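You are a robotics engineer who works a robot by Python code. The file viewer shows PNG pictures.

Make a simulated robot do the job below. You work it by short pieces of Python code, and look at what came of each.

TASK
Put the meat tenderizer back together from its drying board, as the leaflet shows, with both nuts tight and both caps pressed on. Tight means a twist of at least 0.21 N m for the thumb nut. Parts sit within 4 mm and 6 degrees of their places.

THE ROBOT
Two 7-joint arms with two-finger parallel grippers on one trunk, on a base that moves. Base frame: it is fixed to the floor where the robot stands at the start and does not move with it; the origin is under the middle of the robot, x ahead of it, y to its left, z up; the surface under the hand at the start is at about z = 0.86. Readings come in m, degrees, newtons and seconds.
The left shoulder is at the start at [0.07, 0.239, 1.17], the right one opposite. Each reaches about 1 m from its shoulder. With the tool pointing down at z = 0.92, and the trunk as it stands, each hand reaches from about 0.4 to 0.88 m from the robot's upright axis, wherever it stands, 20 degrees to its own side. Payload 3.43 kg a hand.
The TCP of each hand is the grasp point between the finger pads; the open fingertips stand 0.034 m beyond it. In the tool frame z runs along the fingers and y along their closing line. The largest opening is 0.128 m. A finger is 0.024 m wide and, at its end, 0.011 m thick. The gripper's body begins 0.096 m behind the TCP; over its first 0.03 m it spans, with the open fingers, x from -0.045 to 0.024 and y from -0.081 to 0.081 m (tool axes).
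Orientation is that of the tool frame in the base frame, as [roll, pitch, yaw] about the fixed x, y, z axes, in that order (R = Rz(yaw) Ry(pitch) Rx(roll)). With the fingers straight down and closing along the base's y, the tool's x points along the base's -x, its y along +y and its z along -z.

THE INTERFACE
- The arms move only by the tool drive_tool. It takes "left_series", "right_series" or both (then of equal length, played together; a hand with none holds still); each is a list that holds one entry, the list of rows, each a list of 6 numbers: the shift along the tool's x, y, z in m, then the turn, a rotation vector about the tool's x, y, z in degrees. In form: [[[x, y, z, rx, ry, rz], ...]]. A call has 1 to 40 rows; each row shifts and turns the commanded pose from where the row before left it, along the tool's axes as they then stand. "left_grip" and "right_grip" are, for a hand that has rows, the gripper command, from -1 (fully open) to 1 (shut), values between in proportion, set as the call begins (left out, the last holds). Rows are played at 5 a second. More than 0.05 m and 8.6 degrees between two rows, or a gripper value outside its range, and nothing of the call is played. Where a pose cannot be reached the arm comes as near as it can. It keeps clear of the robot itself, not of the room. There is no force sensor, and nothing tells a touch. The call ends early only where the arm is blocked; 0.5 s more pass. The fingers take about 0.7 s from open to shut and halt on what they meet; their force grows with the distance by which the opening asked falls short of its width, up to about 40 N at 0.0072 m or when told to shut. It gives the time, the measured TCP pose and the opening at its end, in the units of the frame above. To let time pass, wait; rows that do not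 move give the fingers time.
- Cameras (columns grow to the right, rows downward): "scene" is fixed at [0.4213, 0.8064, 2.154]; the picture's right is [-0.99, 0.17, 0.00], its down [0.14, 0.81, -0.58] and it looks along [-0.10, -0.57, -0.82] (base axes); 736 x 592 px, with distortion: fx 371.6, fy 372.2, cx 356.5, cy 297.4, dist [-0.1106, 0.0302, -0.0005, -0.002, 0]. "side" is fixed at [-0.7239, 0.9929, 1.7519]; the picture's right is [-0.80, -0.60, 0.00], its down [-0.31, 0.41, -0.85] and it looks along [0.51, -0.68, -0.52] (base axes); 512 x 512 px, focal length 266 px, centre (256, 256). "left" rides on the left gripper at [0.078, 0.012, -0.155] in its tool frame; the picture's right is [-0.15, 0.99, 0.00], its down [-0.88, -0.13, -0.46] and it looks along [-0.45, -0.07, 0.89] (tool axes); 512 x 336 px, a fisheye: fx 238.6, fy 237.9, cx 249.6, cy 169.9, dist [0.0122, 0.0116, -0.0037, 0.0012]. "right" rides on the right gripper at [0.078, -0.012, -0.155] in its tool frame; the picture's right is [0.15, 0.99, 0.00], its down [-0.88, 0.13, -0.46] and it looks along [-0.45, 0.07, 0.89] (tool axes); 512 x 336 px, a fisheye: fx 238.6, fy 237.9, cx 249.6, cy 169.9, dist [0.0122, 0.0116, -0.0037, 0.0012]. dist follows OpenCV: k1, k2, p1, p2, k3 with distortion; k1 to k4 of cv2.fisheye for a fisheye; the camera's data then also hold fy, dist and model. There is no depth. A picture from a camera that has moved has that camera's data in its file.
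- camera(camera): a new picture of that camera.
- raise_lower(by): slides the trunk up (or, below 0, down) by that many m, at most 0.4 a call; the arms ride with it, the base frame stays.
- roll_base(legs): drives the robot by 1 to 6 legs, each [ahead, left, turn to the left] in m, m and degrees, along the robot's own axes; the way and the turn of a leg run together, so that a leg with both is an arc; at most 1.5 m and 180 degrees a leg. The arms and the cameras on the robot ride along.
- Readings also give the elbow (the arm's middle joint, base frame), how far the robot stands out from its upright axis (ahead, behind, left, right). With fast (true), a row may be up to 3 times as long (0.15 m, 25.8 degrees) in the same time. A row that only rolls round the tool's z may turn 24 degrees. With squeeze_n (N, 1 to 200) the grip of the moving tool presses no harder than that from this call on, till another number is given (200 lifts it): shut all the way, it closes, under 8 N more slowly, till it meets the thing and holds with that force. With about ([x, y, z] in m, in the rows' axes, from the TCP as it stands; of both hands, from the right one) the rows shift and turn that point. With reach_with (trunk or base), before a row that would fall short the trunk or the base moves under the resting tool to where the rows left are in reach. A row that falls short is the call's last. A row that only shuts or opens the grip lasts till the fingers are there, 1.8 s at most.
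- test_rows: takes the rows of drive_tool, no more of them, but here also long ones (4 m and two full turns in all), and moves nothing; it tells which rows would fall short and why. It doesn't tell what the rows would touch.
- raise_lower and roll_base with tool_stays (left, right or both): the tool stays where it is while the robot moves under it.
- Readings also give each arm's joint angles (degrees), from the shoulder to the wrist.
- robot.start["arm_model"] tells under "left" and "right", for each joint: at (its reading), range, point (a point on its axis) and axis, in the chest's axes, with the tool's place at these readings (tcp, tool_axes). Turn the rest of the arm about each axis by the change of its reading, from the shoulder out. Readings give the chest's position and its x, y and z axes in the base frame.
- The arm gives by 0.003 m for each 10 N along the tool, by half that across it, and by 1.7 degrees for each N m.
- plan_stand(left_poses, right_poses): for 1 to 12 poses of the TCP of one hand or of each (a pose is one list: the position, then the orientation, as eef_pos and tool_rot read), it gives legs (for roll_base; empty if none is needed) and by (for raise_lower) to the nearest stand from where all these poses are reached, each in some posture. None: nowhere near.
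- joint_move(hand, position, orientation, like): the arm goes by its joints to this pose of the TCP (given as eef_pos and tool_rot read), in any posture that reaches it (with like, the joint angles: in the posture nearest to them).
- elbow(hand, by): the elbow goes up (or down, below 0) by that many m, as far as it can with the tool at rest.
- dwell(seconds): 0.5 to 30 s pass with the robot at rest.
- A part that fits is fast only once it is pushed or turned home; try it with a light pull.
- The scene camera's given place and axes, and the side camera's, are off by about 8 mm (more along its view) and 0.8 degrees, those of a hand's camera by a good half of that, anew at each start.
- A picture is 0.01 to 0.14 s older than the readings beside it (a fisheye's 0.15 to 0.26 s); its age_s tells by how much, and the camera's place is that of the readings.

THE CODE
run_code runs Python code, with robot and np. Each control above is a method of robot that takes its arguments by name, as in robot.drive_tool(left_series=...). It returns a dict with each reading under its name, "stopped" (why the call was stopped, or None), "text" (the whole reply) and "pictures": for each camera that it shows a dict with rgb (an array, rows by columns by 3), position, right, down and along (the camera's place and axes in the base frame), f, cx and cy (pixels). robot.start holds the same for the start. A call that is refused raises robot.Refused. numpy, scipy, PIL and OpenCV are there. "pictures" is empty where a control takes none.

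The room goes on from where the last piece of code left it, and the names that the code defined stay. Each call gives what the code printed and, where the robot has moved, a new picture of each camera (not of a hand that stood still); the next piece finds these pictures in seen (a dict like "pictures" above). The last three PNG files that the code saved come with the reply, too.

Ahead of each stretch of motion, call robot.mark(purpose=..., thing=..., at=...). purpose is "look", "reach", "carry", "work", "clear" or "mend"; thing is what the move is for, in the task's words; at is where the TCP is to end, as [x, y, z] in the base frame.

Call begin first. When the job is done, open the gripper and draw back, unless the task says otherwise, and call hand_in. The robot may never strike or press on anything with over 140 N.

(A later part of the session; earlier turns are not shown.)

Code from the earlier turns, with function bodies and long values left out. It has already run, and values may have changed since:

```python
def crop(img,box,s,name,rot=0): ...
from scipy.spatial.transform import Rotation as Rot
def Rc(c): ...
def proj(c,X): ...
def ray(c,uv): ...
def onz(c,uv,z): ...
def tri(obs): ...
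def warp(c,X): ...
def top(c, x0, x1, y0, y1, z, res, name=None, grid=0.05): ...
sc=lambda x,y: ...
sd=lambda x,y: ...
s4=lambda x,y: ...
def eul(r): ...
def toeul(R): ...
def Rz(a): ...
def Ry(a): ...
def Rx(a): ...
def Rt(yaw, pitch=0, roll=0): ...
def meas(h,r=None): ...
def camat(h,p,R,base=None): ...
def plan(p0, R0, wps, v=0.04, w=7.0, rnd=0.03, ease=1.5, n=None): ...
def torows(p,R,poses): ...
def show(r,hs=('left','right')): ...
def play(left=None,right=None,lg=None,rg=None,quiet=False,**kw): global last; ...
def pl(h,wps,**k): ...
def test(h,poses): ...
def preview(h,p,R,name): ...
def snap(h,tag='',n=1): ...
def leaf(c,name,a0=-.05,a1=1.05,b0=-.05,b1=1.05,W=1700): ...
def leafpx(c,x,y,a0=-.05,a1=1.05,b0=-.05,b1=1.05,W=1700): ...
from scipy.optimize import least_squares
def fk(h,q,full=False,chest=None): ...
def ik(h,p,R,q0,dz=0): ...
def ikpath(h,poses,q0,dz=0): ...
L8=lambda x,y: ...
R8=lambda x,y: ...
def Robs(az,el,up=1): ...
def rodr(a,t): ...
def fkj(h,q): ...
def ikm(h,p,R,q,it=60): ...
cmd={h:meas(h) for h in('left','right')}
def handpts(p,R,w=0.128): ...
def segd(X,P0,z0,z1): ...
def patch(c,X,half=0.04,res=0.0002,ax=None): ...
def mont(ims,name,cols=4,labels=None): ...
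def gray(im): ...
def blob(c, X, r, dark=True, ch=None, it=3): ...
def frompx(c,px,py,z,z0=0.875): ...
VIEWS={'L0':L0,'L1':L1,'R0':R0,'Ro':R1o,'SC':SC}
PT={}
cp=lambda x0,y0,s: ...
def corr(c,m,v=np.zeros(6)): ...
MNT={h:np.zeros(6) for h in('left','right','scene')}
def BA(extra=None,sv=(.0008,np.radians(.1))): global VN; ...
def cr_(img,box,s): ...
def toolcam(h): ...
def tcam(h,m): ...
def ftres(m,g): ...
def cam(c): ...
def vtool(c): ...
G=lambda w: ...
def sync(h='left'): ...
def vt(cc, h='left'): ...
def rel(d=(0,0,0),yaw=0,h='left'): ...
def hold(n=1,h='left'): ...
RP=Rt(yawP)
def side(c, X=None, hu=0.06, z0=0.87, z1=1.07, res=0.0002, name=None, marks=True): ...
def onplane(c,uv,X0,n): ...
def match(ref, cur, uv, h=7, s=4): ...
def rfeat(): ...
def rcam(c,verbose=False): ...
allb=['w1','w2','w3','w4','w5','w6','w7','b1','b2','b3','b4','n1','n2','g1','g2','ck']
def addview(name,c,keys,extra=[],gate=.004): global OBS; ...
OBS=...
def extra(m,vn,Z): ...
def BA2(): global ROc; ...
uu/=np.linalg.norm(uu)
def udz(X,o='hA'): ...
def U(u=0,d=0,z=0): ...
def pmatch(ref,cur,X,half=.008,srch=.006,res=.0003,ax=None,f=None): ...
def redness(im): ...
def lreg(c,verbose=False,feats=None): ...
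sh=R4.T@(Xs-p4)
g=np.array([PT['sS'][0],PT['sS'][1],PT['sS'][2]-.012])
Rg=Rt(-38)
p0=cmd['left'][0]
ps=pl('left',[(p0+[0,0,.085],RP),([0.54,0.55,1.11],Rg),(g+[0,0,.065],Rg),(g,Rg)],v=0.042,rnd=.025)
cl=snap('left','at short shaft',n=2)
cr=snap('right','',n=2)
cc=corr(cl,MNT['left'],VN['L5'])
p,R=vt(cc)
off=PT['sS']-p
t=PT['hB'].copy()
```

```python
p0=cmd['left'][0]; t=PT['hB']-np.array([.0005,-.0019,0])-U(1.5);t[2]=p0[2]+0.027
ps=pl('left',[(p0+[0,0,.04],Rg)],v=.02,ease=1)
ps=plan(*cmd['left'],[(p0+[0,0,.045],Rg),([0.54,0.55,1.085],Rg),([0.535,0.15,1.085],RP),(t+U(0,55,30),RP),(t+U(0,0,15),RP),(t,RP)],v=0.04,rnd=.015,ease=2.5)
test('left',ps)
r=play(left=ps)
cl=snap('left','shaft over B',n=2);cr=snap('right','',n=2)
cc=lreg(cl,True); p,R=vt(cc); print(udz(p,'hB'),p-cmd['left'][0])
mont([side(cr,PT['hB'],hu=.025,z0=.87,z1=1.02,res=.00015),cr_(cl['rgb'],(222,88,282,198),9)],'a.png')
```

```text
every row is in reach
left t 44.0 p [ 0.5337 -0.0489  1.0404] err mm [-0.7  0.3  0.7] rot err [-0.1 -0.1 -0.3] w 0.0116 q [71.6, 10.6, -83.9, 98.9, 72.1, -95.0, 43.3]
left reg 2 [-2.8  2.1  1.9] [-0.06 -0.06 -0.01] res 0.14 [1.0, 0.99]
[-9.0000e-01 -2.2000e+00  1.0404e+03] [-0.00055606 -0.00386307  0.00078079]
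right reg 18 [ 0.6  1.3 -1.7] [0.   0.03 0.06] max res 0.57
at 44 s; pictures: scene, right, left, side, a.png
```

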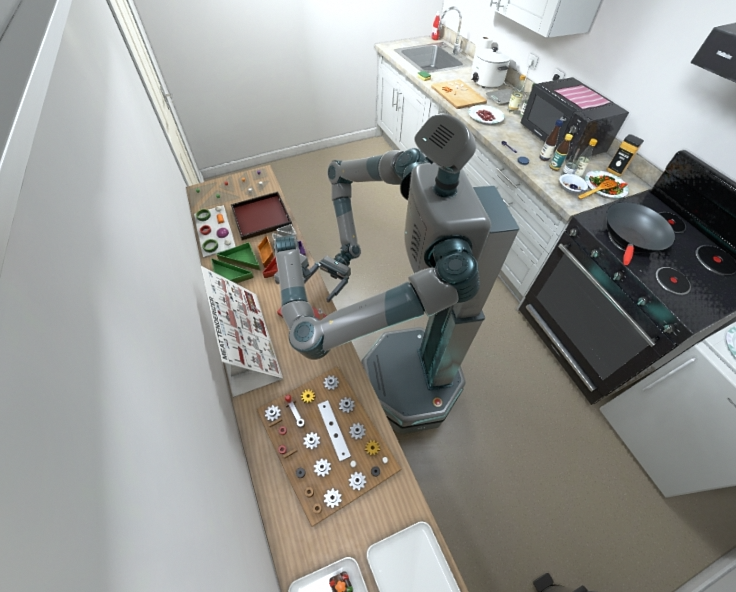

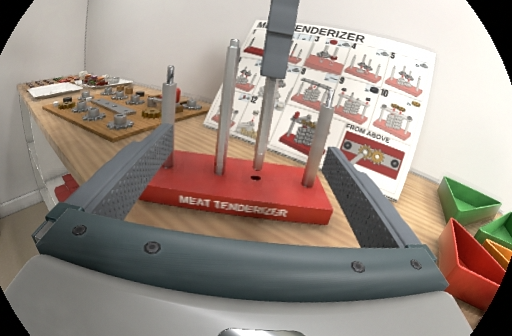

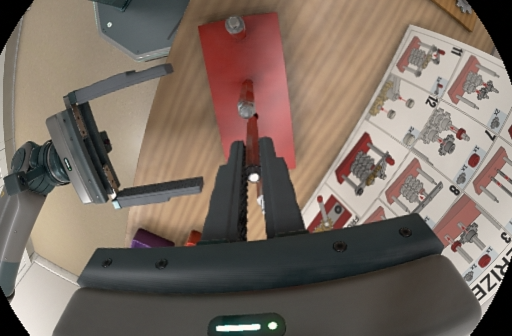

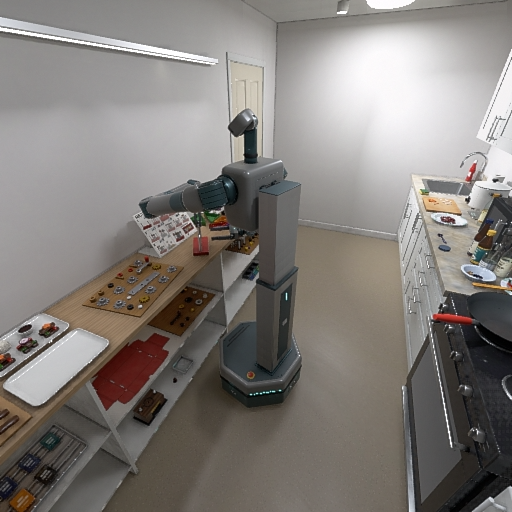

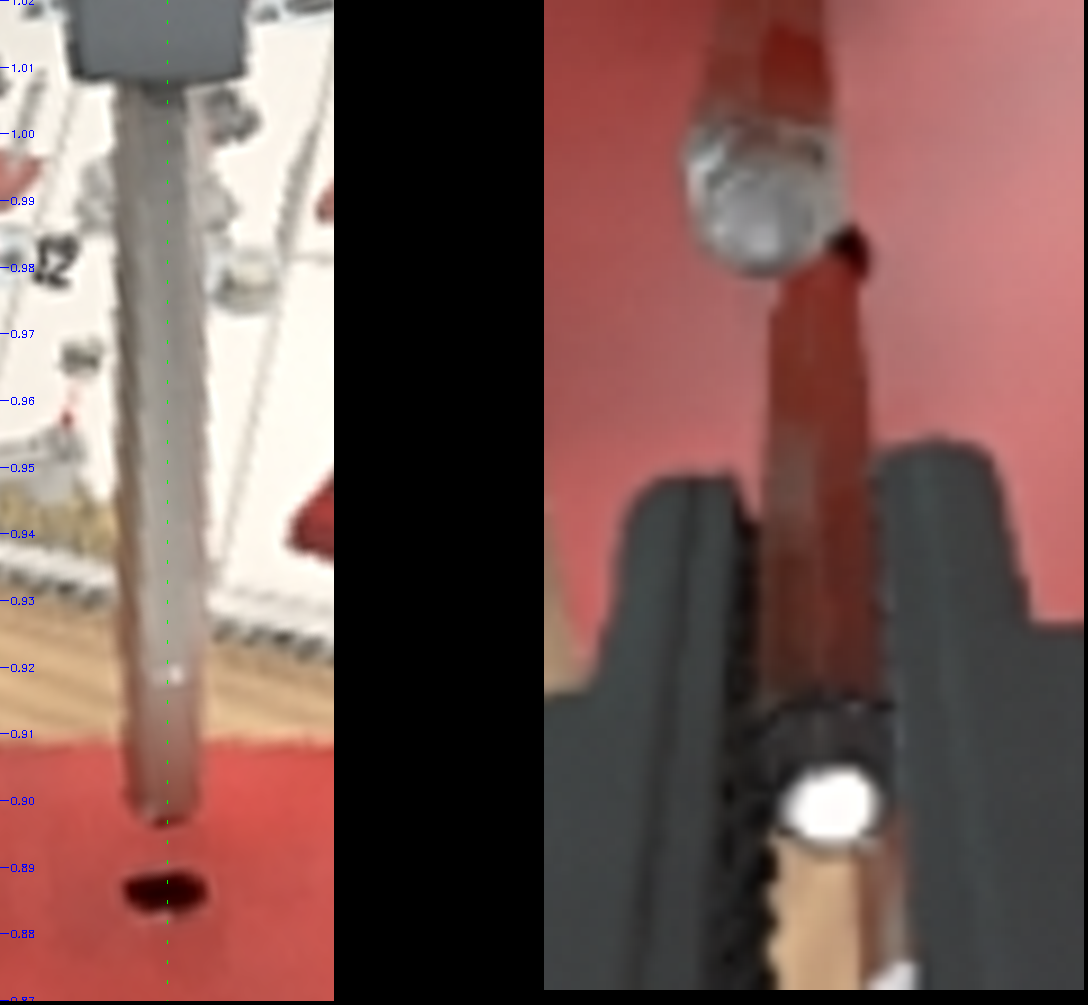

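```python
def f1(x): return [round(float(v),1) for v in x]
np.set_printoptions(suppress=True,precision=4)
r=play(left=pl('left',[rel(U(0.5,2.0,-4)),rel(U(0.5,2.0,-10))],v=0.005))
cl=snap('left','',n=1);cr=snap('right','',n=2)
cc=lreg(cl,True); p,R=vt(cc); print(udz(p,'hB'),p-cmd['left'][0])
mont([side(cr,PT['hB'],hu=.025,z0=.87,z1=.93,res=.0001),cr_(cl['rgb'],(232,98,272,148),12)],'a.png')
```

```text
left t 45.0 p [ 0.5362 -0.049   1.0309] err mm [ 0.1 -0.9  1.2] rot err [-0.1 -0.1 -0.3] w 0.0116 q [70.9, 10.6, -84.3, 98.0, 71.3, -94.2, 42.6]
left reg 2 [-2.   0.8 -1.1] [-0.   -0.05  0.  ] res 0.12 [1.0, 0.99]
[  -1.1   -0.  1031.7] [-0.001  -0.0033  0.002 ]
right reg 18 [ 0.4  1.3 -1.5] [0.01 0.05 0.06] max res 0.77
at 45 s; pictures: scene, left, side, a.png
```

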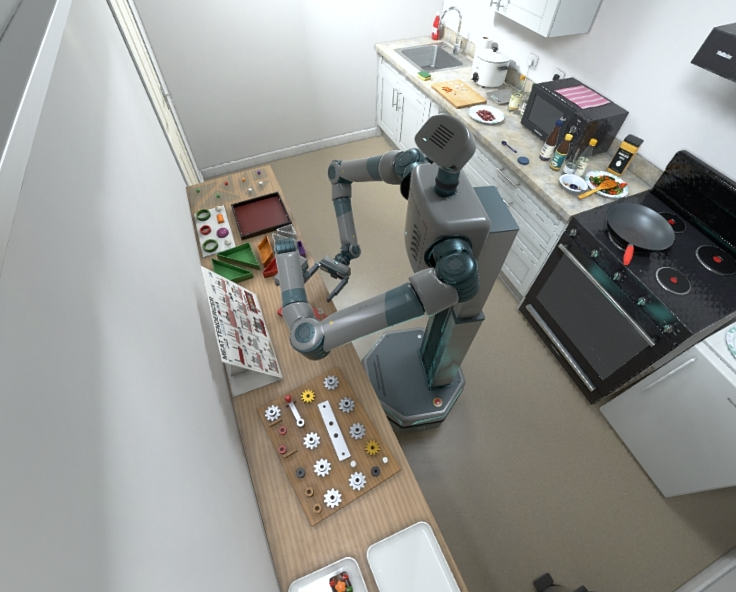

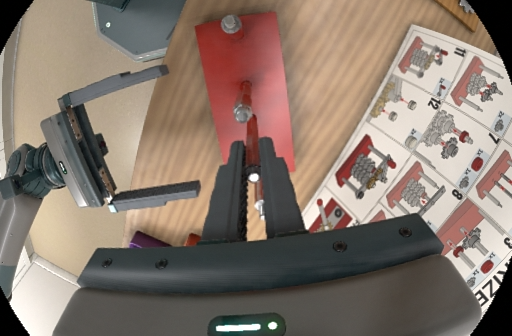

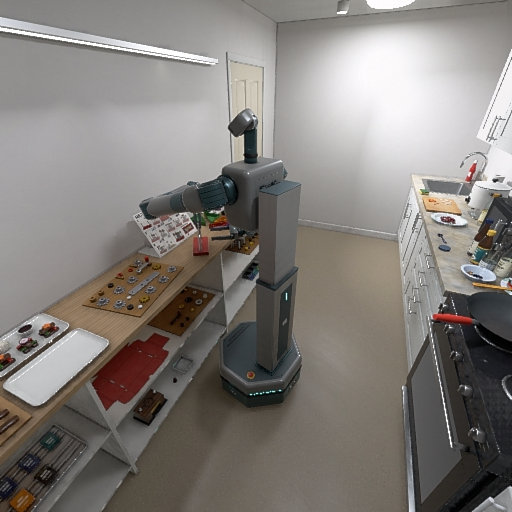

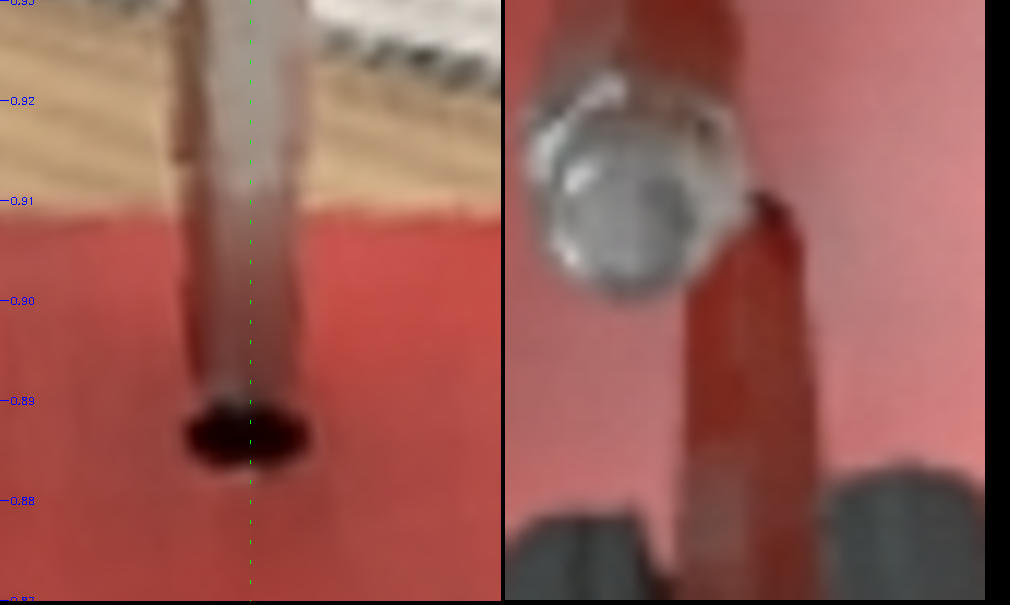

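```python
r=play(left=pl('left',[rel(U(0.4,0,-4)),rel(U(0.4,0,-24.5))],v=0.005))
cl=snap('left','',n=2);cr=snap('right','',n=2)
cc=lreg(cl,True); p,R=vt(cc); print(udz(p,'hB'),p-cmd['left'][0])
mont([side(cr,hu=.05,z0=.87,z1=1.05,res=.0002),cr_(cl['rgb'],(215,98,275,198),9)],'a.png')
```

```text
left t 46.9 p [ 0.5354 -0.05    1.0068] err mm [-1.  -1.7  1.6] rot err [-0.1 -0.1 -0.3] w 0.0116 q [69.0, 10.6, -85.5, 96.9, 69.1, -92.5, 41.8]
left reg 2 [-1.2 -0.4 -0.1] [ 0.   -0.05  0.03] res 0.14 [0.99, 0.98]
[  -1.2   -0.1 1005.4] [-0.0014 -0.0031  0.0002]
right reg 18 [ 0.4  1.3 -1.5] [0.02 0.05 0.06] max res 0.85
at 47 s; pictures: scene, right, left, side, a.png
```

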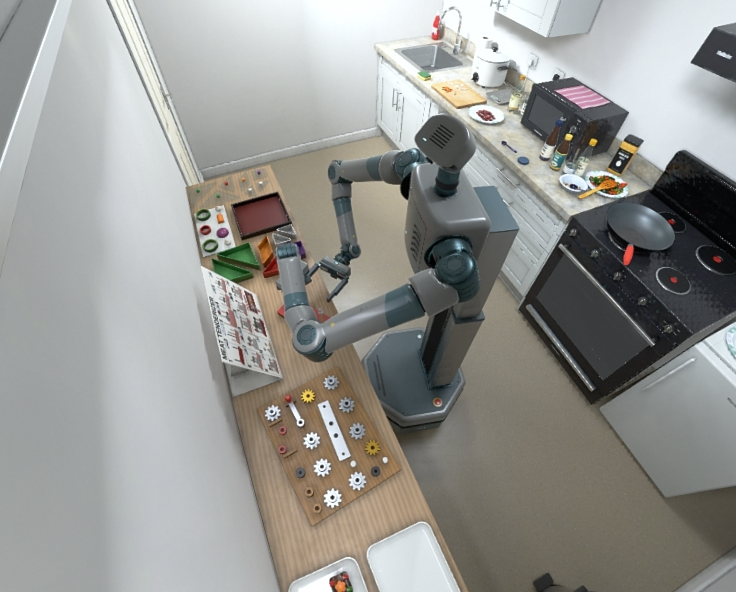

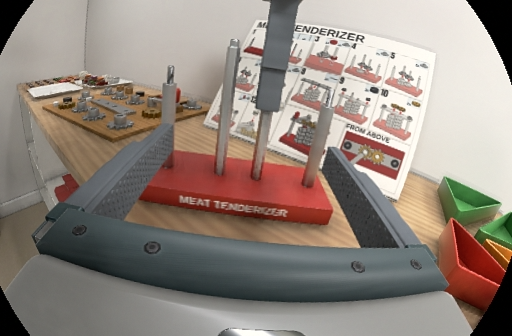

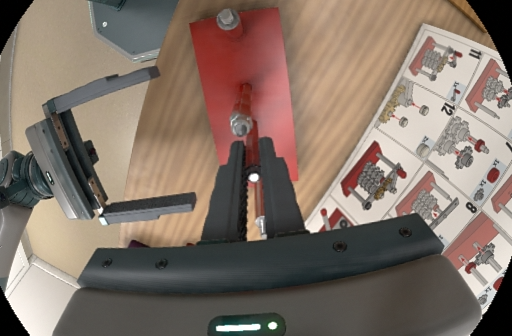

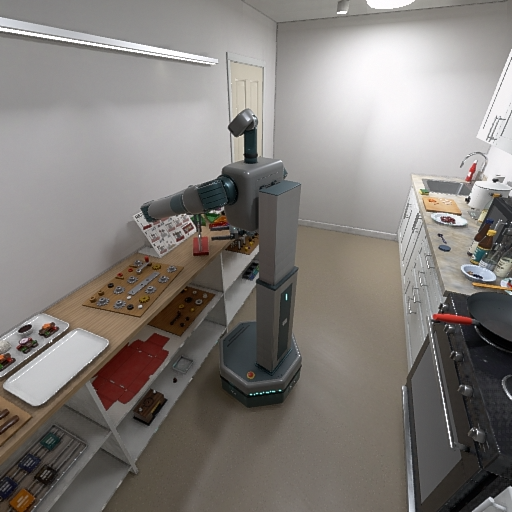

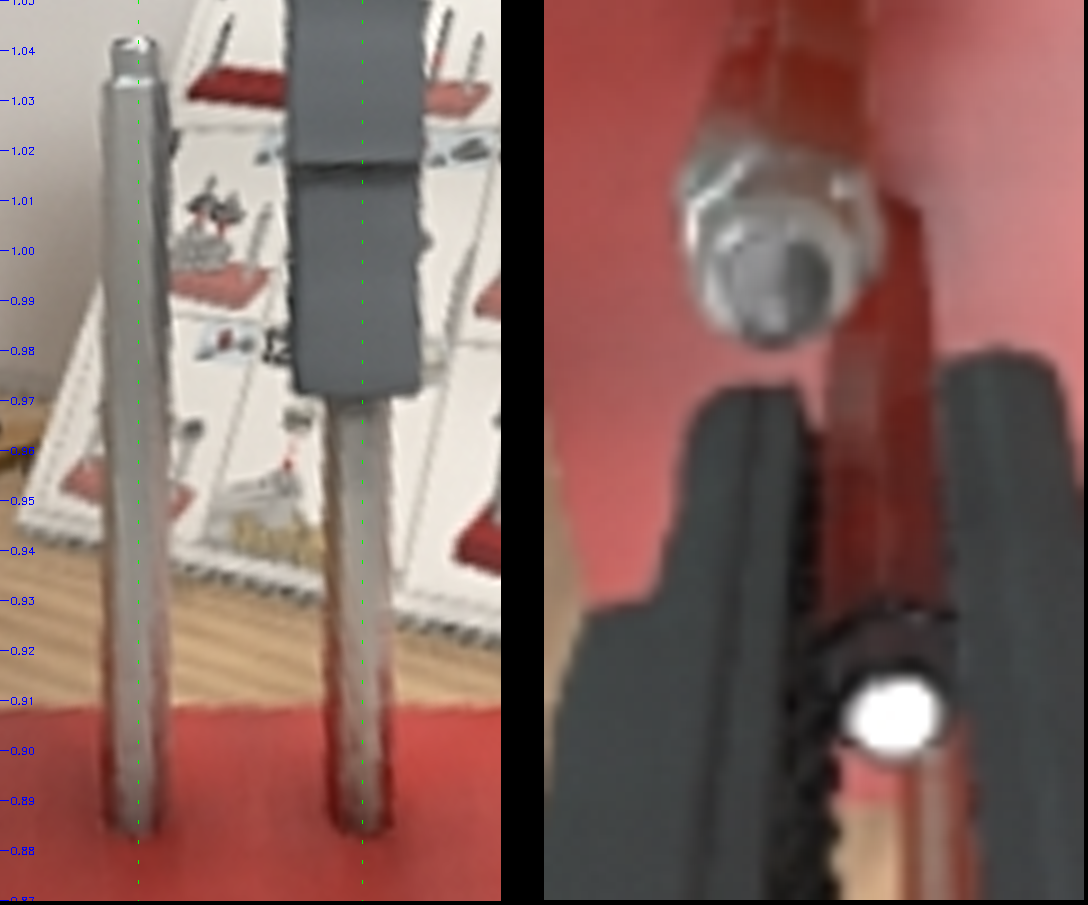

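```python
X=onplane(cc,cp(215,98,9)(232,277),PT['hA']+U(-.7),uu); print('tip A',udz(X), udz(onz(cc,cp(215,98,9)(232,277),1.043)))
def VC(v): return corr(VIEWS[v],MNT[VIEWS[v]['h']],VN[v])
def polar(c,X,rs,nth=180):
    th=np.arange(nth)*2*np.pi/nth
    Y=np.array(X)+np.stack([np.outer(rs,np.cos(th)),np.outer(rs,np.sin(th)),np.zeros((len(rs),nth))],-1)
    return warp(c,Y).astype(np.float32),th
def hexang(c,X,r0=.0052,r1=.0078):
    im,th=polar(c,X,np.linspace(r0,r1,12)); g=-gray(im).mean(0); z=(g*np.exp(6j*th)).mean()
    return np.degrees(np.angle(z))/6%60,abs(z)   # azimuth of a corner
def teeth(c,X,n=10,r0=.023,r1=.028,f=None):
    im,th=polar(c,X,np.linspace(r0,r1,12),360); g=(im[...,2]/(im[...,0]+1)).mean(0) if f is None else f(im).mean(0); z=(g*np.exp(1j*n*th)).mean()
    return np.degrees(np.angle(z))/n%(360/n),abs(z)
# wheel 8 from the views that show it
uv1,X1=blob(VC('L2'),[.657,.344,.893],.006,it=4);uv2,X2=blob(VC('R0'),[.657,.344,.893],.006,it=4);uv3,X3=blob(VC('SC'),[.657,.344,.893],.006,it=4);print(X1,X2,X3)
PT['w8']=X2.copy(); OBS+=[('R0','w8',uv2),('SC','w8',uv3)]
ims=[];lab=[]
for k in ['w%d'%i for i in range(1,9)]:
    o=[]
    for v in('L0','L1','L2','L3a','L5','R0'):
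        c=VC(v); has=any(a_==v and b_==k for a_,b_,_ in OBS) or (k=='w8' and v=='L2')
        X=PT[k]
        if has:
            t=teeth(c,X-[0,0,.015]);h=hexang(c,X); o.append('%s t%.1f h%.0f(%.0f)'%(v,t[0],h[0],h[1]))
        ims.append(patch(c,X,.016,.0002) if has else np.zeros((161,161,3),np.uint8));lab.append(v+k)
    print(k,PT[k],' | '.join(o))
mont(ims,'a.png',6,lab)
```

```text
tip A [  -0.7   -0.2 1042.7] [  -0.8   -0.2 1043. ]
[0.6634 0.346  0.893 ] [0.6635 0.3464 0.893 ] [0.6638 0.3461 0.893 ]
w1 [0.4858 0.649  0.8929] L1 t11.0 h24(6) | L2 t10.8 h29(12) | L3a t10.8 h29(10) | L5 t11.0 h29(10)
w2 [0.5084 0.5523 0.893 ] L0 t18.7 h22(4) | L1 t18.0 h25(9) | L2 t18.1 h24(10) | L3a t18.1 h24(6) | L5 t18.4 h24(7) | R0 t17.2 h12(1)
w3 [0.5353 0.4604 0.893 ] L0 t12.3 h10(4) | L1 t12.4 h4(6) | L2 t12.7 h12(7) | L3a t12.8 h5(5) | L5 t12.6 h6(5) | R0 t12.1 h7(3)
w4 [0.4017 0.61   0.893 ] L1 t20.1 h52(11) | L2 t20.2 h51(12) | L3a t20.1 h49(6) | L5 t20.3 h51(8)
w5 [0.3782 0.4514 0.8929] L0 t0.8 h16(8) | L1 t0.8 h17(6) | L2 t1.2 h21(9) | L3a t1.0 h16(5) | L5 t1.4 h17(7) | R0 t0.2 h10(1)
w6 [0.4016 0.3543 0.893 ] L1 t20.0 h54(4) | L2 t20.8 h52(9) | L3a t20.4 h48(3) | L5 t19.6 h49(6) | R0 t20.0 h51(2)
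w7 [0.4471 0.2615 0.8929] L1 t29.6 h50(4) | L2 t30.3 h54(8) | L3a t30.1 h59(2) | L5 t29.5 h47(3) | R0 t29.7 h49(4)
w8 [0.6635 0.3464 0.893 ] L2 t14.0 h45(3) | R0 t14.0 h46(4)
at 47 s; pictures: a.png
```

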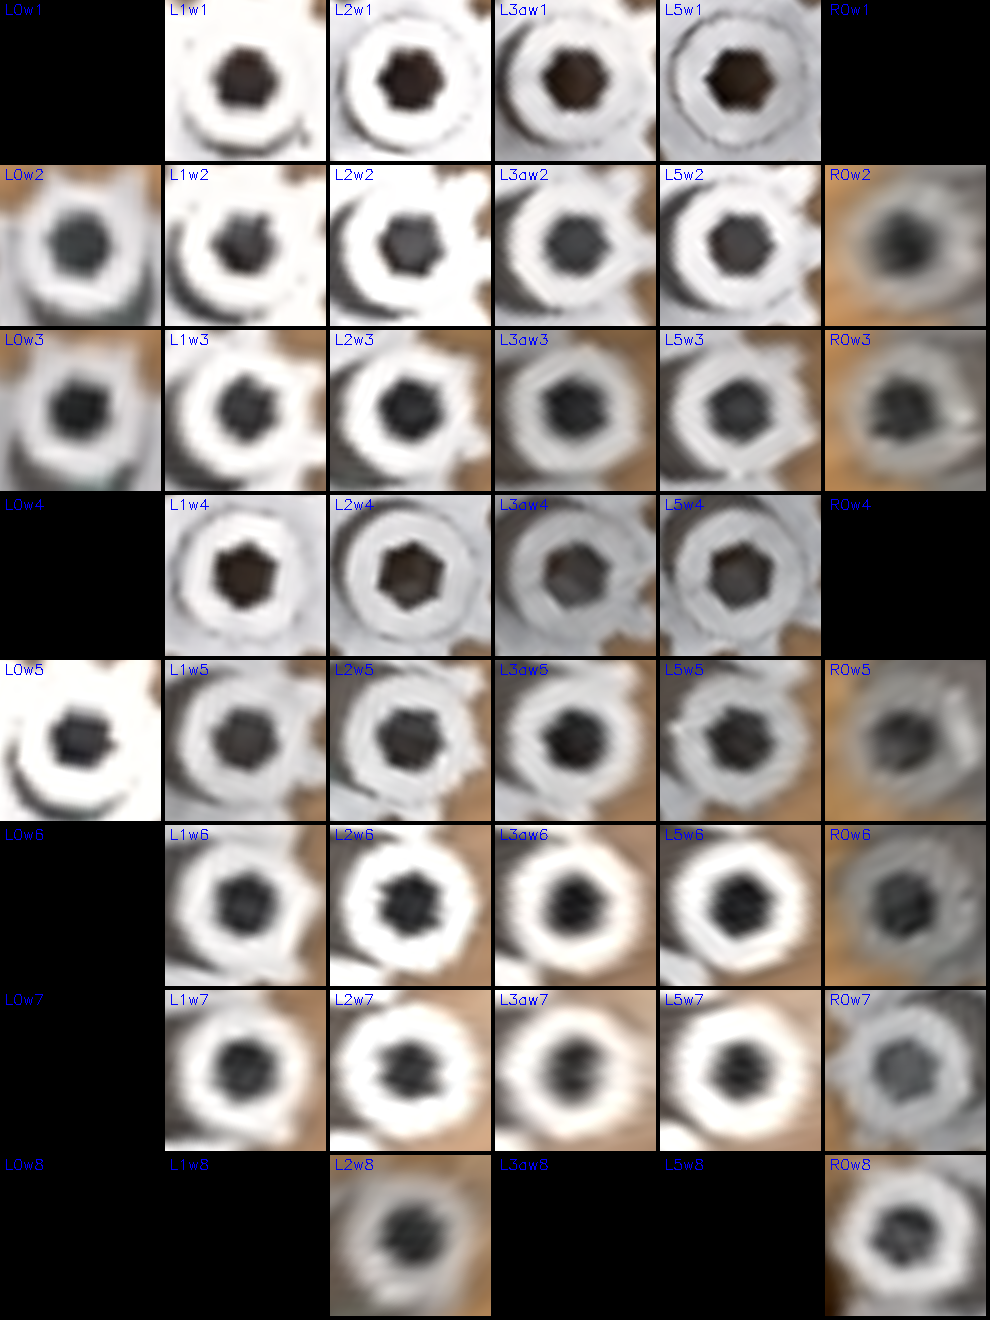

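```python
HEX=dict(w1=28.9,w2=24.1,w3=6.5,w4=50.2,w5=19.0,w6=50.3,w7=47.8,w8=44.0)
ims=[];lab=[]
for k,X0 in(('r1',[.635,.478,.883]),('r2',[.63,.412,.883])):
    ob=[]
    for v in('L2','R0','SC'):
        uv,X=blob(VC(v),X0,.006,ch=0,it=4); ob.append((VC(v),uv)); OBS.append((v,k,uv))
    X,e=tri(ob); PT[k]=X; print(k,X,e,[hexang(VC(v),X) for v in('L2','R0')])
    for v in('L2','R0','SC'): ims.append(patch(VC(v),X,.045,.0002));lab.append(v+k)
mont(ims,'a.png',3,lab)
```

```text
r1 [0.6351 0.4765 0.8822] [array([0.1, 0. ]), array([-0. ,  0.1]), array([ 0.1, -0.1])] [(np.float64(10.405953814306423), np.float64(2.672957675830238)), (np.float64(17.425564648013395), np.float64(2.099660035737966))]
r2 [0.6309 0.4127 0.8824] [array([-0. ,  0.2]), array([-0.1, -0. ]), array([0.1, 0.1])] [(np.float64(41.043291964139215), np.float64(2.005175062068837)), (np.float64(37.803003899737604), np.float64(1.4201135380417331))]
at 47 s; pictures: a.png
```

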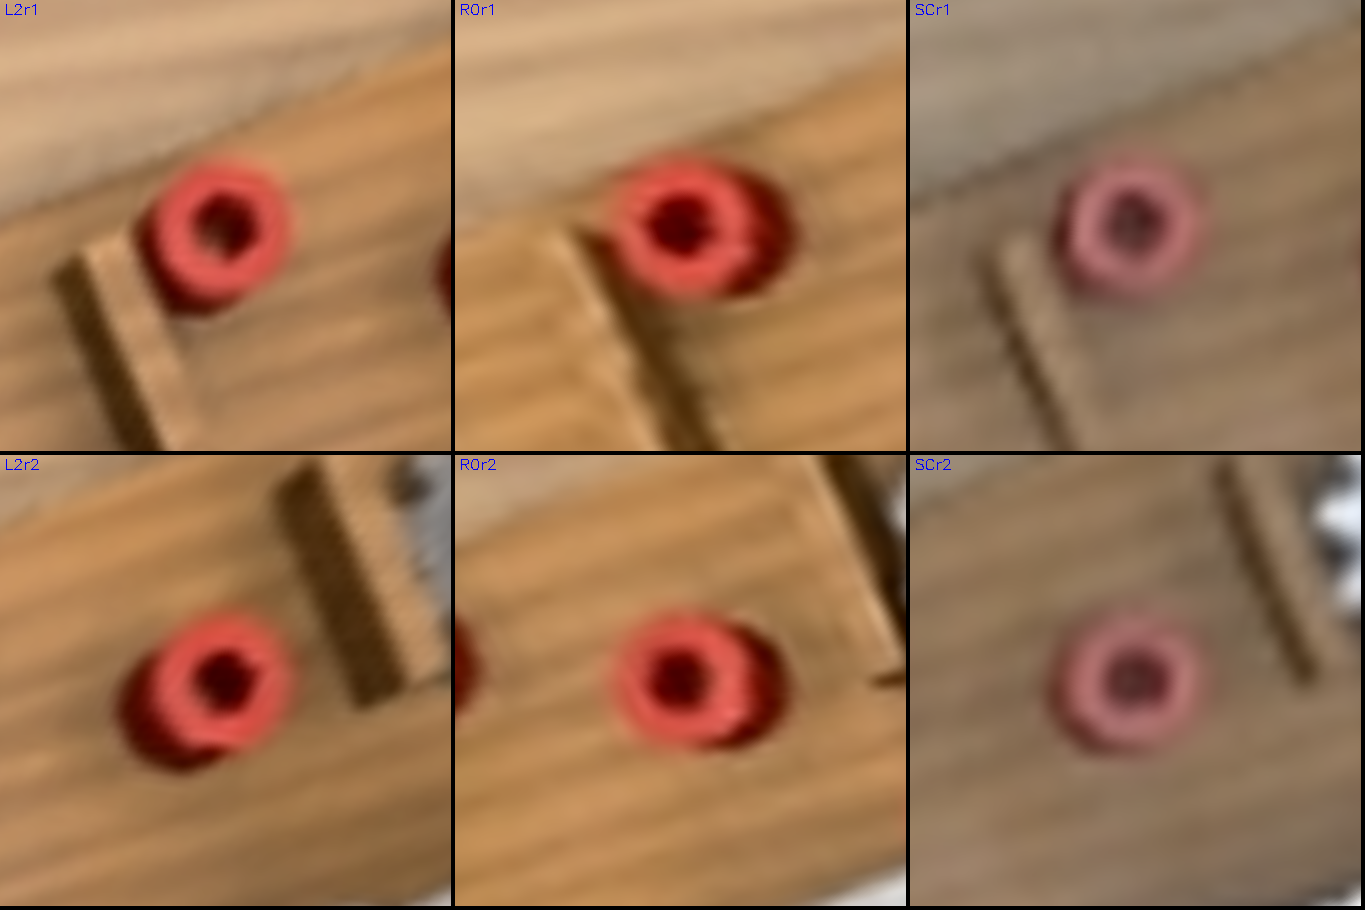

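```python
OFFB=np.array([.0025,0,-.0005]); OFFA=np.array([-.001,-.0032,.001])   # seen place minus commanded place
ON=set(allb+['w8','r1','r2'])
def brad(k): return {'w':.006,'n':.004,'g':.006,'c':.006,'r':.006,'k':.0065,'b':.0065 if k in('b2','b3') else .004}[k[0]]
for k,X0 in(('k1',[.5345,.673,.8915]),('k2',[.555,.622,.8915])): PT[k]=np.array(X0)
uv,X=blob(VC('L5'),PT['k1'],.0065,it=4); PT['k1']=X; ON.add('k1'); KP_={'k1':PT.pop('k1'),'k2':PT.pop('k2')}
def getp(k): return PT[k] if k in PT else KP_[k]
def breg(c,skip=(),verbose=True):
    c0=cam(c);v=np.zeros(6)
    for it in range(2):
        cc=corr(c0,v);ob=[]
        for k in sorted(ON):
            if k in skip: continue
            X=getp(k);uv=proj(cc,X); dv=X-cc['position']
            if not(15<uv[0]<497 and 8<uv[1]<225) or np.hypot(*dv[:2])>1.3*abs(dv[2]): continue
            t=tcam('left',MNT['left']); p,R=vt(cc); x=R.T@(X-p); e=t['position']; hid=False
            for z in np.linspace(-.09,.036,12):
                y=e+(x-e)*(z-e[2])/(x[2]-e[2])
                if z<x[2] and abs(y[0])<.019 and c['w']/2-.005<abs(y[1])<c['w']/2+.028: hid=True
            if hid: continue
            u2,Y=blob(cc,X,brad(k),it=3,ch=0 if k[0]=='r' else None)
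            if np.linalg.norm(Y-X)<(.007 if it==0 else .002): ob.append((X,u2,k))
        if len(ob)<1: print('board reg failed'); return c0
        X=np.array([o[0] for o in ob]);Uv=np.array([o[1] for o in ob])
        v=least_squares(lambda v:np.r_[((proj(corr(c0,v),X)-Uv)/.15).ravel(),v[:3]/.0018,v[3:]/np.radians(.12)],v,x_scale=1e-3,loss='soft_l1').x
    cc=corr(c0,v);e=np.abs(proj(cc,X)-Uv).max(1)
    if verbose: print('board reg',len(ob),np.round(v[:3]*1e3,1),np.round(np.degrees(v[3:]),2),'res',{o[2]:round(float(x),1) for o,x in zip(ob,e)})
    return cc
def goto_board(k,yaw,thing,w=0.045,hover=.03,via=None):
    # from above the assembly to a hover over part k
    X=getp(k); p0,R0_=cmd['left']; Rg=Rt(yaw); h=X+[0,0,.034+hover]-OFFB
    up=p0.copy(); up[2]=max(p0[2],1.105)
    dirn=(h-up)*[1,1,0]; L=np.linalg.norm(dirn); dirn/=L
    w1=up+dirn*0.12; Rm=R0_@Rot.from_rotvec(Rot.from_matrix(R0_.T@Rg).as_rotvec()*0.25).as_matrix()
    wps=[(up,R0_),(w1,Rm)]+(via or [])+[(h+[0,0,.035]-dirn*0.02,Rg),(h,Rg)]
    robot.mark(purpose='reach',thing=thing,at=list(X+[0,0,.02]))
    return plan(p0,R0_,wps,v=.042,rnd=.03,ease=2)
robot.mark(purpose='clear',thing='short shaft',at=list(cmd['left'][0]+[0,0,.09]))
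r=play(left=[rel((0,0,0.0005)),rel((0,0,0.002))],lg=G(0.044),quiet=True)
ps=goto_board('r2',-45,'red spacer');test('left',ps)
r=play(left=ps)
cl=snap('left','hover r2',n=3);cr=snap('right','',n=2)
cc=breg(cl);p,R=vt(cc);print(p,p-cmd['left'][0])
uv,X=blob(cc,PT['r2'],.006,ch=0,it=4);print(X,hexang(cc,X))
mont([side(cr,hu=.05,z0=.87,z1=1.05,res=.0002),patch(cc,X,.045,.0001)],'a.png')
```

```text
every row is in reach
left t 52.0 p [0.6282 0.4147 0.9476] err mm [-0.2  2.   0.7] rot err [-0.1 -0.1 -0.5] w 0.0441 q [64.0, 52.4, -80.6, 83.9, 75.3, -76.8, -13.6]
board reg 9 [0.8 0.8 0.2] [ 0.05 -0.02  0.07] res {'b3': 0.2, 'b4': 0.1, 'g2': 0.2, 'r1': 0.1, 'r2': 0.2, 'w3': 0.0, 'w6': 0.2, 'w7': 0.1, 'w8': 0.2}
[0.6294 0.4131 0.9467] [ 0.001   0.0004 -0.0001]
[0.6309 0.413  0.8824] (np.float64(42.022653941367935), np.float64(5.609093208877905))
at 52 s; pictures: scene, right, left, side, a.png
```

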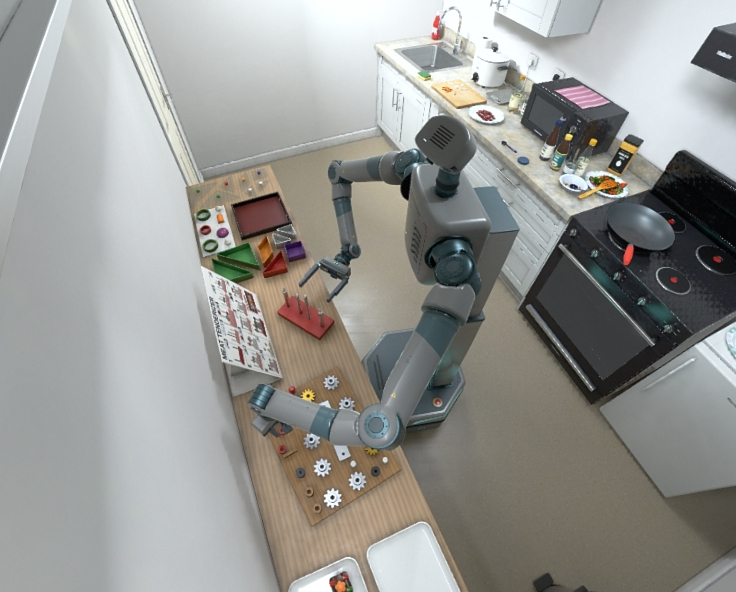

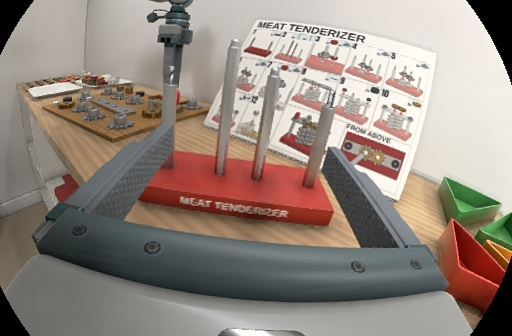

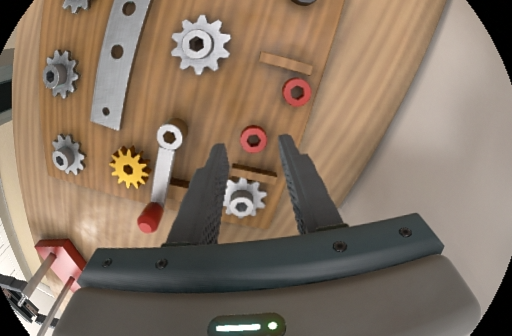

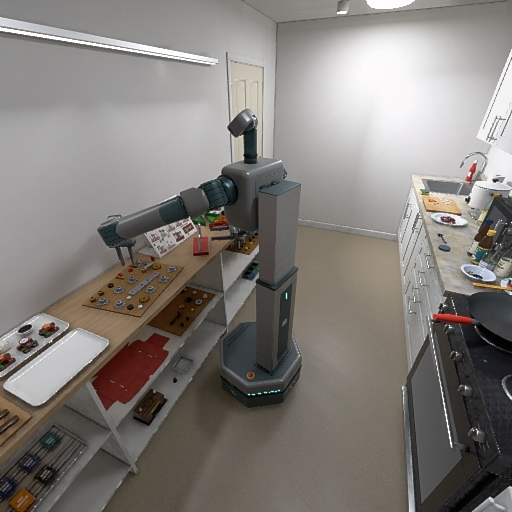

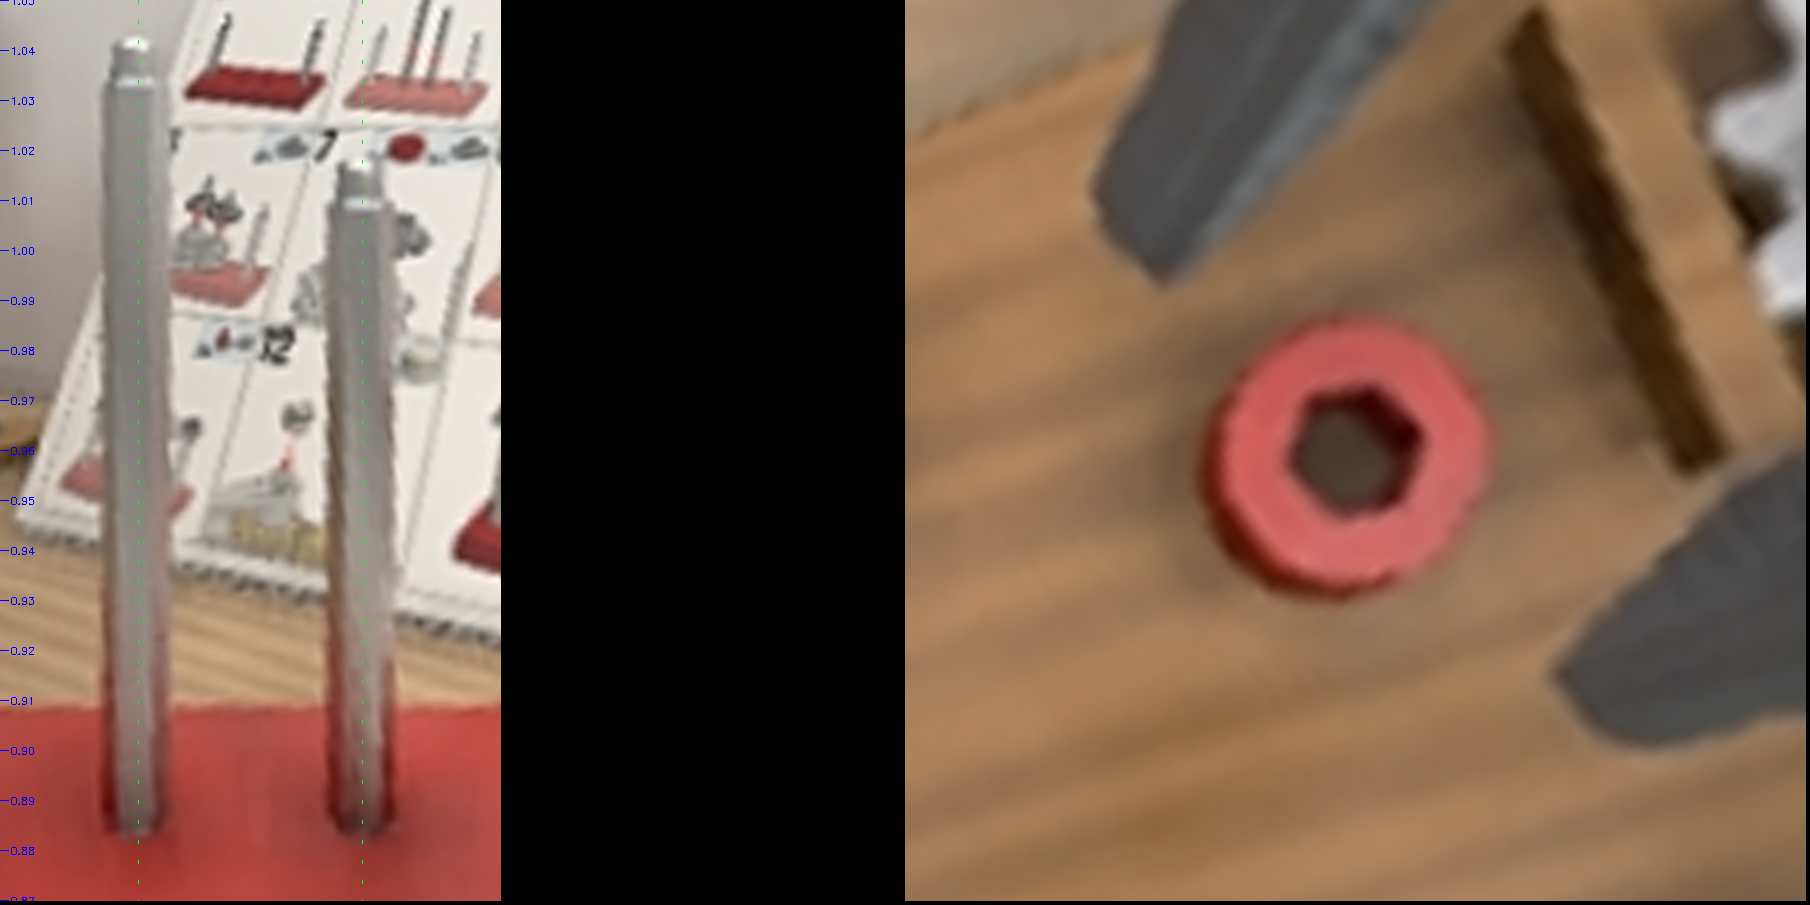

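```python
for k in('r1','ck','g2','w3','w8','w7','w6'):
    uv,Y=blob(cc,PT[k],.006,ch=0 if k[0]=='r' else None,it=4); print(k,Y-PT[k],hexang(cc,Y),teeth(cc,Y-[0,0,.015]) if k[0]=='w' else '')
CB={'r2':cc}
def pick(cc,X,yaw,ztip,thing,w=None,sq=None):
    p,R=vt(cc); tgt=np.array([X[0],X[1],ztip+.034]); d=tgt-p; p0,R0_=cmd['left']
    dy=yaw-np.degrees(np.arctan2(-R[1,0],-R[0,0])); Rg=Rz(dy)@R0_
    print('move',np.round(d*1e3,1),'turn',round(dy,1))
    assert np.linalg.norm(d[:2])<.012
    ps=plan(p0,R0_,[(p0+[d[0],d[1],d[2]*.45],Rg),(p0+d,Rg)],v=.014,w=8,rnd=.008)
    play(left=ps,lg=None if w is None else G(w),quiet=True)
    c=snap('left','at '+thing)
    return c
c=pick(cc,X,-78,.8735,'spacer')
cc=breg(c,skip=['r2']);p,R=vt(cc);uv,X=blob(cc,PT['r2'],.006,ch=0,it=4);print(p,np.round(R.T@(X-p)*1e3,1),hexang(cc,X),toeul(R))
crop(c['rgb'],(195,105,315,205),8,'a.png')
```

```text
r1 [0.     0.0001 0.    ] (np.float64(13.956624131787075), np.float64(3.980669716116595)) 
ck [-0.0027 -0.0079  0.    ] (np.float64(44.323209181993), np.float64(0.7404459383023843)) 
g2 [-0.0003  0.0002  0.    ] (np.float64(48.46513568814318), np.float64(8.173964930126884)) 
w3 [0. 0. 0.] (np.float64(6.752265282340482), np.float64(11.721802972746179)) (np.float64(12.604021683841998), np.float64(0.10670167933006644))
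w8 [-0.0001 -0.0002  0.    ] (np.float64(43.04067863046596), np.float64(7.934657939136807)) (np.float64(14.922589016656692), np.float64(0.07927148620791631))
w7 [-0.0002 -0.0002  0.    ] (np.float64(49.75912197289079), np.float64(7.296753830519363)) (np.float64(30.170330627722674), np.float64(0.058378686469309736))
w6 [ 0.0002 -0.0001  0.    ] (np.float64(51.87887872033836), np.float64(5.001103182820369)) (np.float64(19.90290287608923), np.float64(0.08179024274252097))
move [  1.6  -0.2 -39.2] turn -32.7
board reg 7 [ 0.4  0.3 -1.4] [ 0.1  -0.09 -0.  ] res {'b1': 0.6, 'b2': 0.1, 'b3': 0.1, 'b4': 0.4, 'r1': 0.1, 'w3': 0.1, 'w8': 0.1}
[0.6323 0.4109 0.9083] [ 2.4 -0.9 25.9] (np.float64(40.206967834089156), np.float64(6.050302061341673)) [179.8128  -0.3115 101.8361]
at 55 s; pictures: scene, left, side, a.png
```

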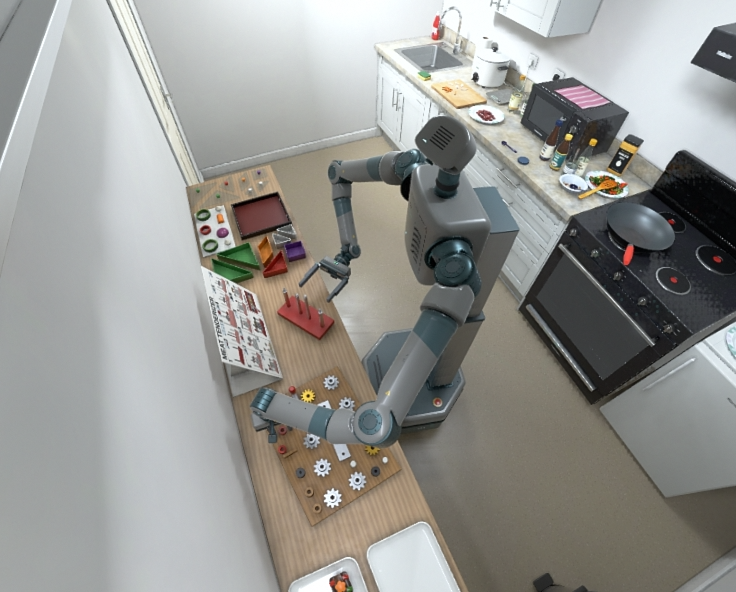

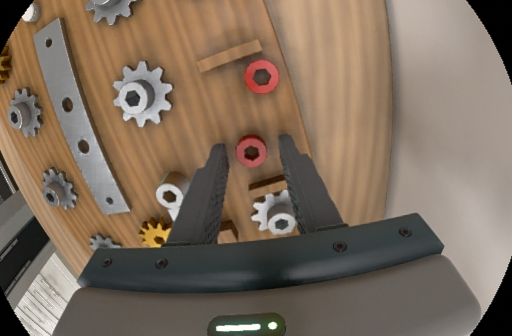

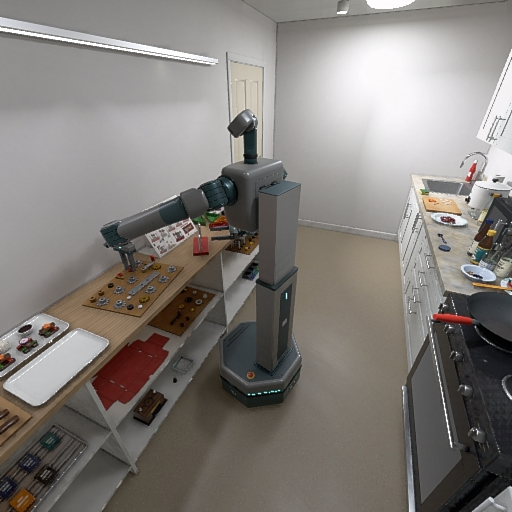

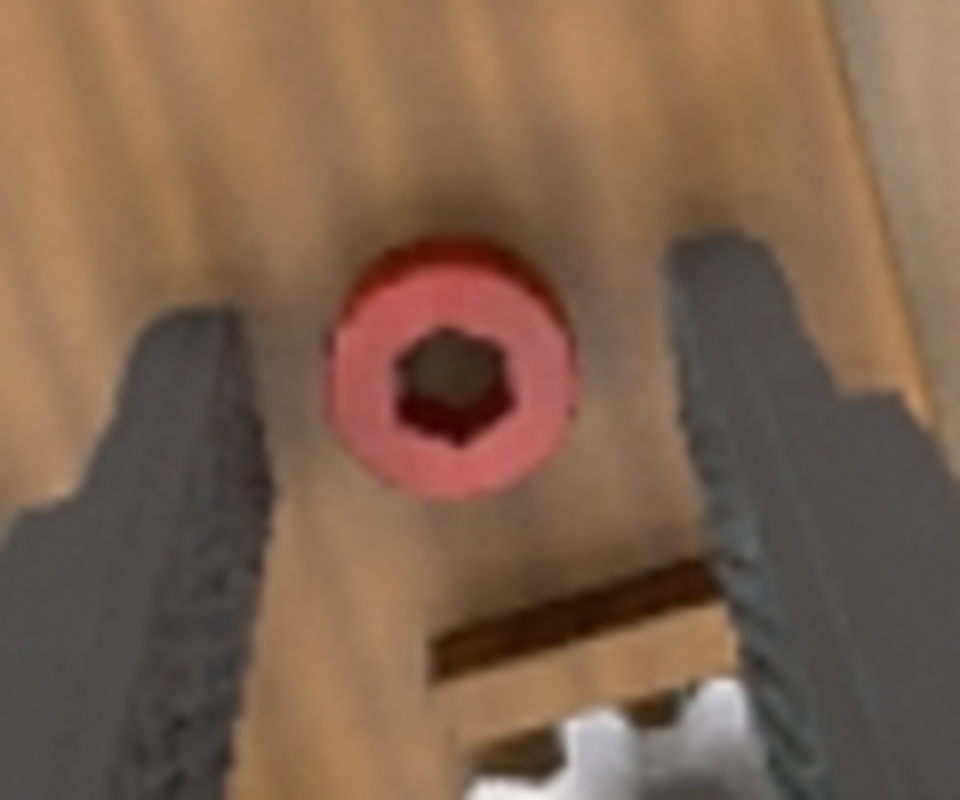

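```python
ON.discard('ck')
TIP={'A':1.043,'B':1.019}
def carry(sh,zb,thing,xoff=0,yawp=None,low=.006,via=None):
    # zb: how far the part's bottom is below the TCP
    p0,R0_=cmd['left']; Rp=RP if yawp is None else Rt(yawp)
    X=(PT['h'+sh] if sh in'AB' else PT[sh]).copy(); X[2]=TIP[sh]+low+zb; t=X-OFFA-Rp[:,0]*xoff
    zc=max(1.055+zb,t[2]+.012)
    e=t+U(0,70); e[2]=zc
    up=p0+[0,0,.045]
    m=np.array([min(p0[0],.54)*.5+e[0]*.5 if p0[0]<.54 else .55,0.22,zc-.01]) if p0[1]>.3 else np.array([p0[0]*.6+e[0]*.4,.17,zc-.02])
    t2=t.copy();t2[2]=zc
    ps=plan(p0,R0_,[(up,R0_)]+(via or [])+[(m,Rp),(e,Rp),(t2,Rp),(t,Rp)],v=.04,rnd=.025,ease=2.2)
    robot.mark(purpose='carry',thing=thing,at=list(X))
    return ps
r=play(left=hold(1),lg=1); ON.discard('r2')
ps=carry('B',.037,'red spacer',xoff=.002); test('left',ps); r=play(left=ps)
cl=snap('left','spacer over B',n=2);cr=snap('right','',n=2)
cc=lreg(cl,True); p,R=vt(cc); print(udz(p,'hB'),p-cmd['left'][0],toeul(R))
mont([side(cr,PT['hB'],hu=.035,z0=.99,z1=1.07,res=.0001),cr_(cl['rgb'],(215,105,295,205),8)],'a.png')
```

```text
left t 55.3 p [0.6326 0.4123 0.9084] err mm [ 2.7 -0.3  0.8] rot err [ 0.1 -0.1 -0.5] w 0.0253 q [63.4, 50.2, -84.3, 79.8, 75.3, -72.3, -47.1]
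every row is in reach
left t 60.2 p [ 0.538  -0.0506  1.0621] err mm [-0.5 -0.3  1.1] rot err [-0.2 -0.1 -0.3] w 0.0253 q [72.7, 10.5, -82.3, 98.7, 73.5, -96.5, 43.2]
left reg 2 [-2.1  0.8  1.2] [-0.03 -0.04 -0.02] res 0.07 [1.0, 0.99]
[   1.8    0.6 1061. ] [-0.0007 -0.0026 -0.    ] [179.9385   0.167  137.1378]
right reg 19 [ 0.5  1.4 -1.4] [0.04 0.04 0.06] max res 0.87
at 60 s; pictures: scene, right, left, side, a.png
```

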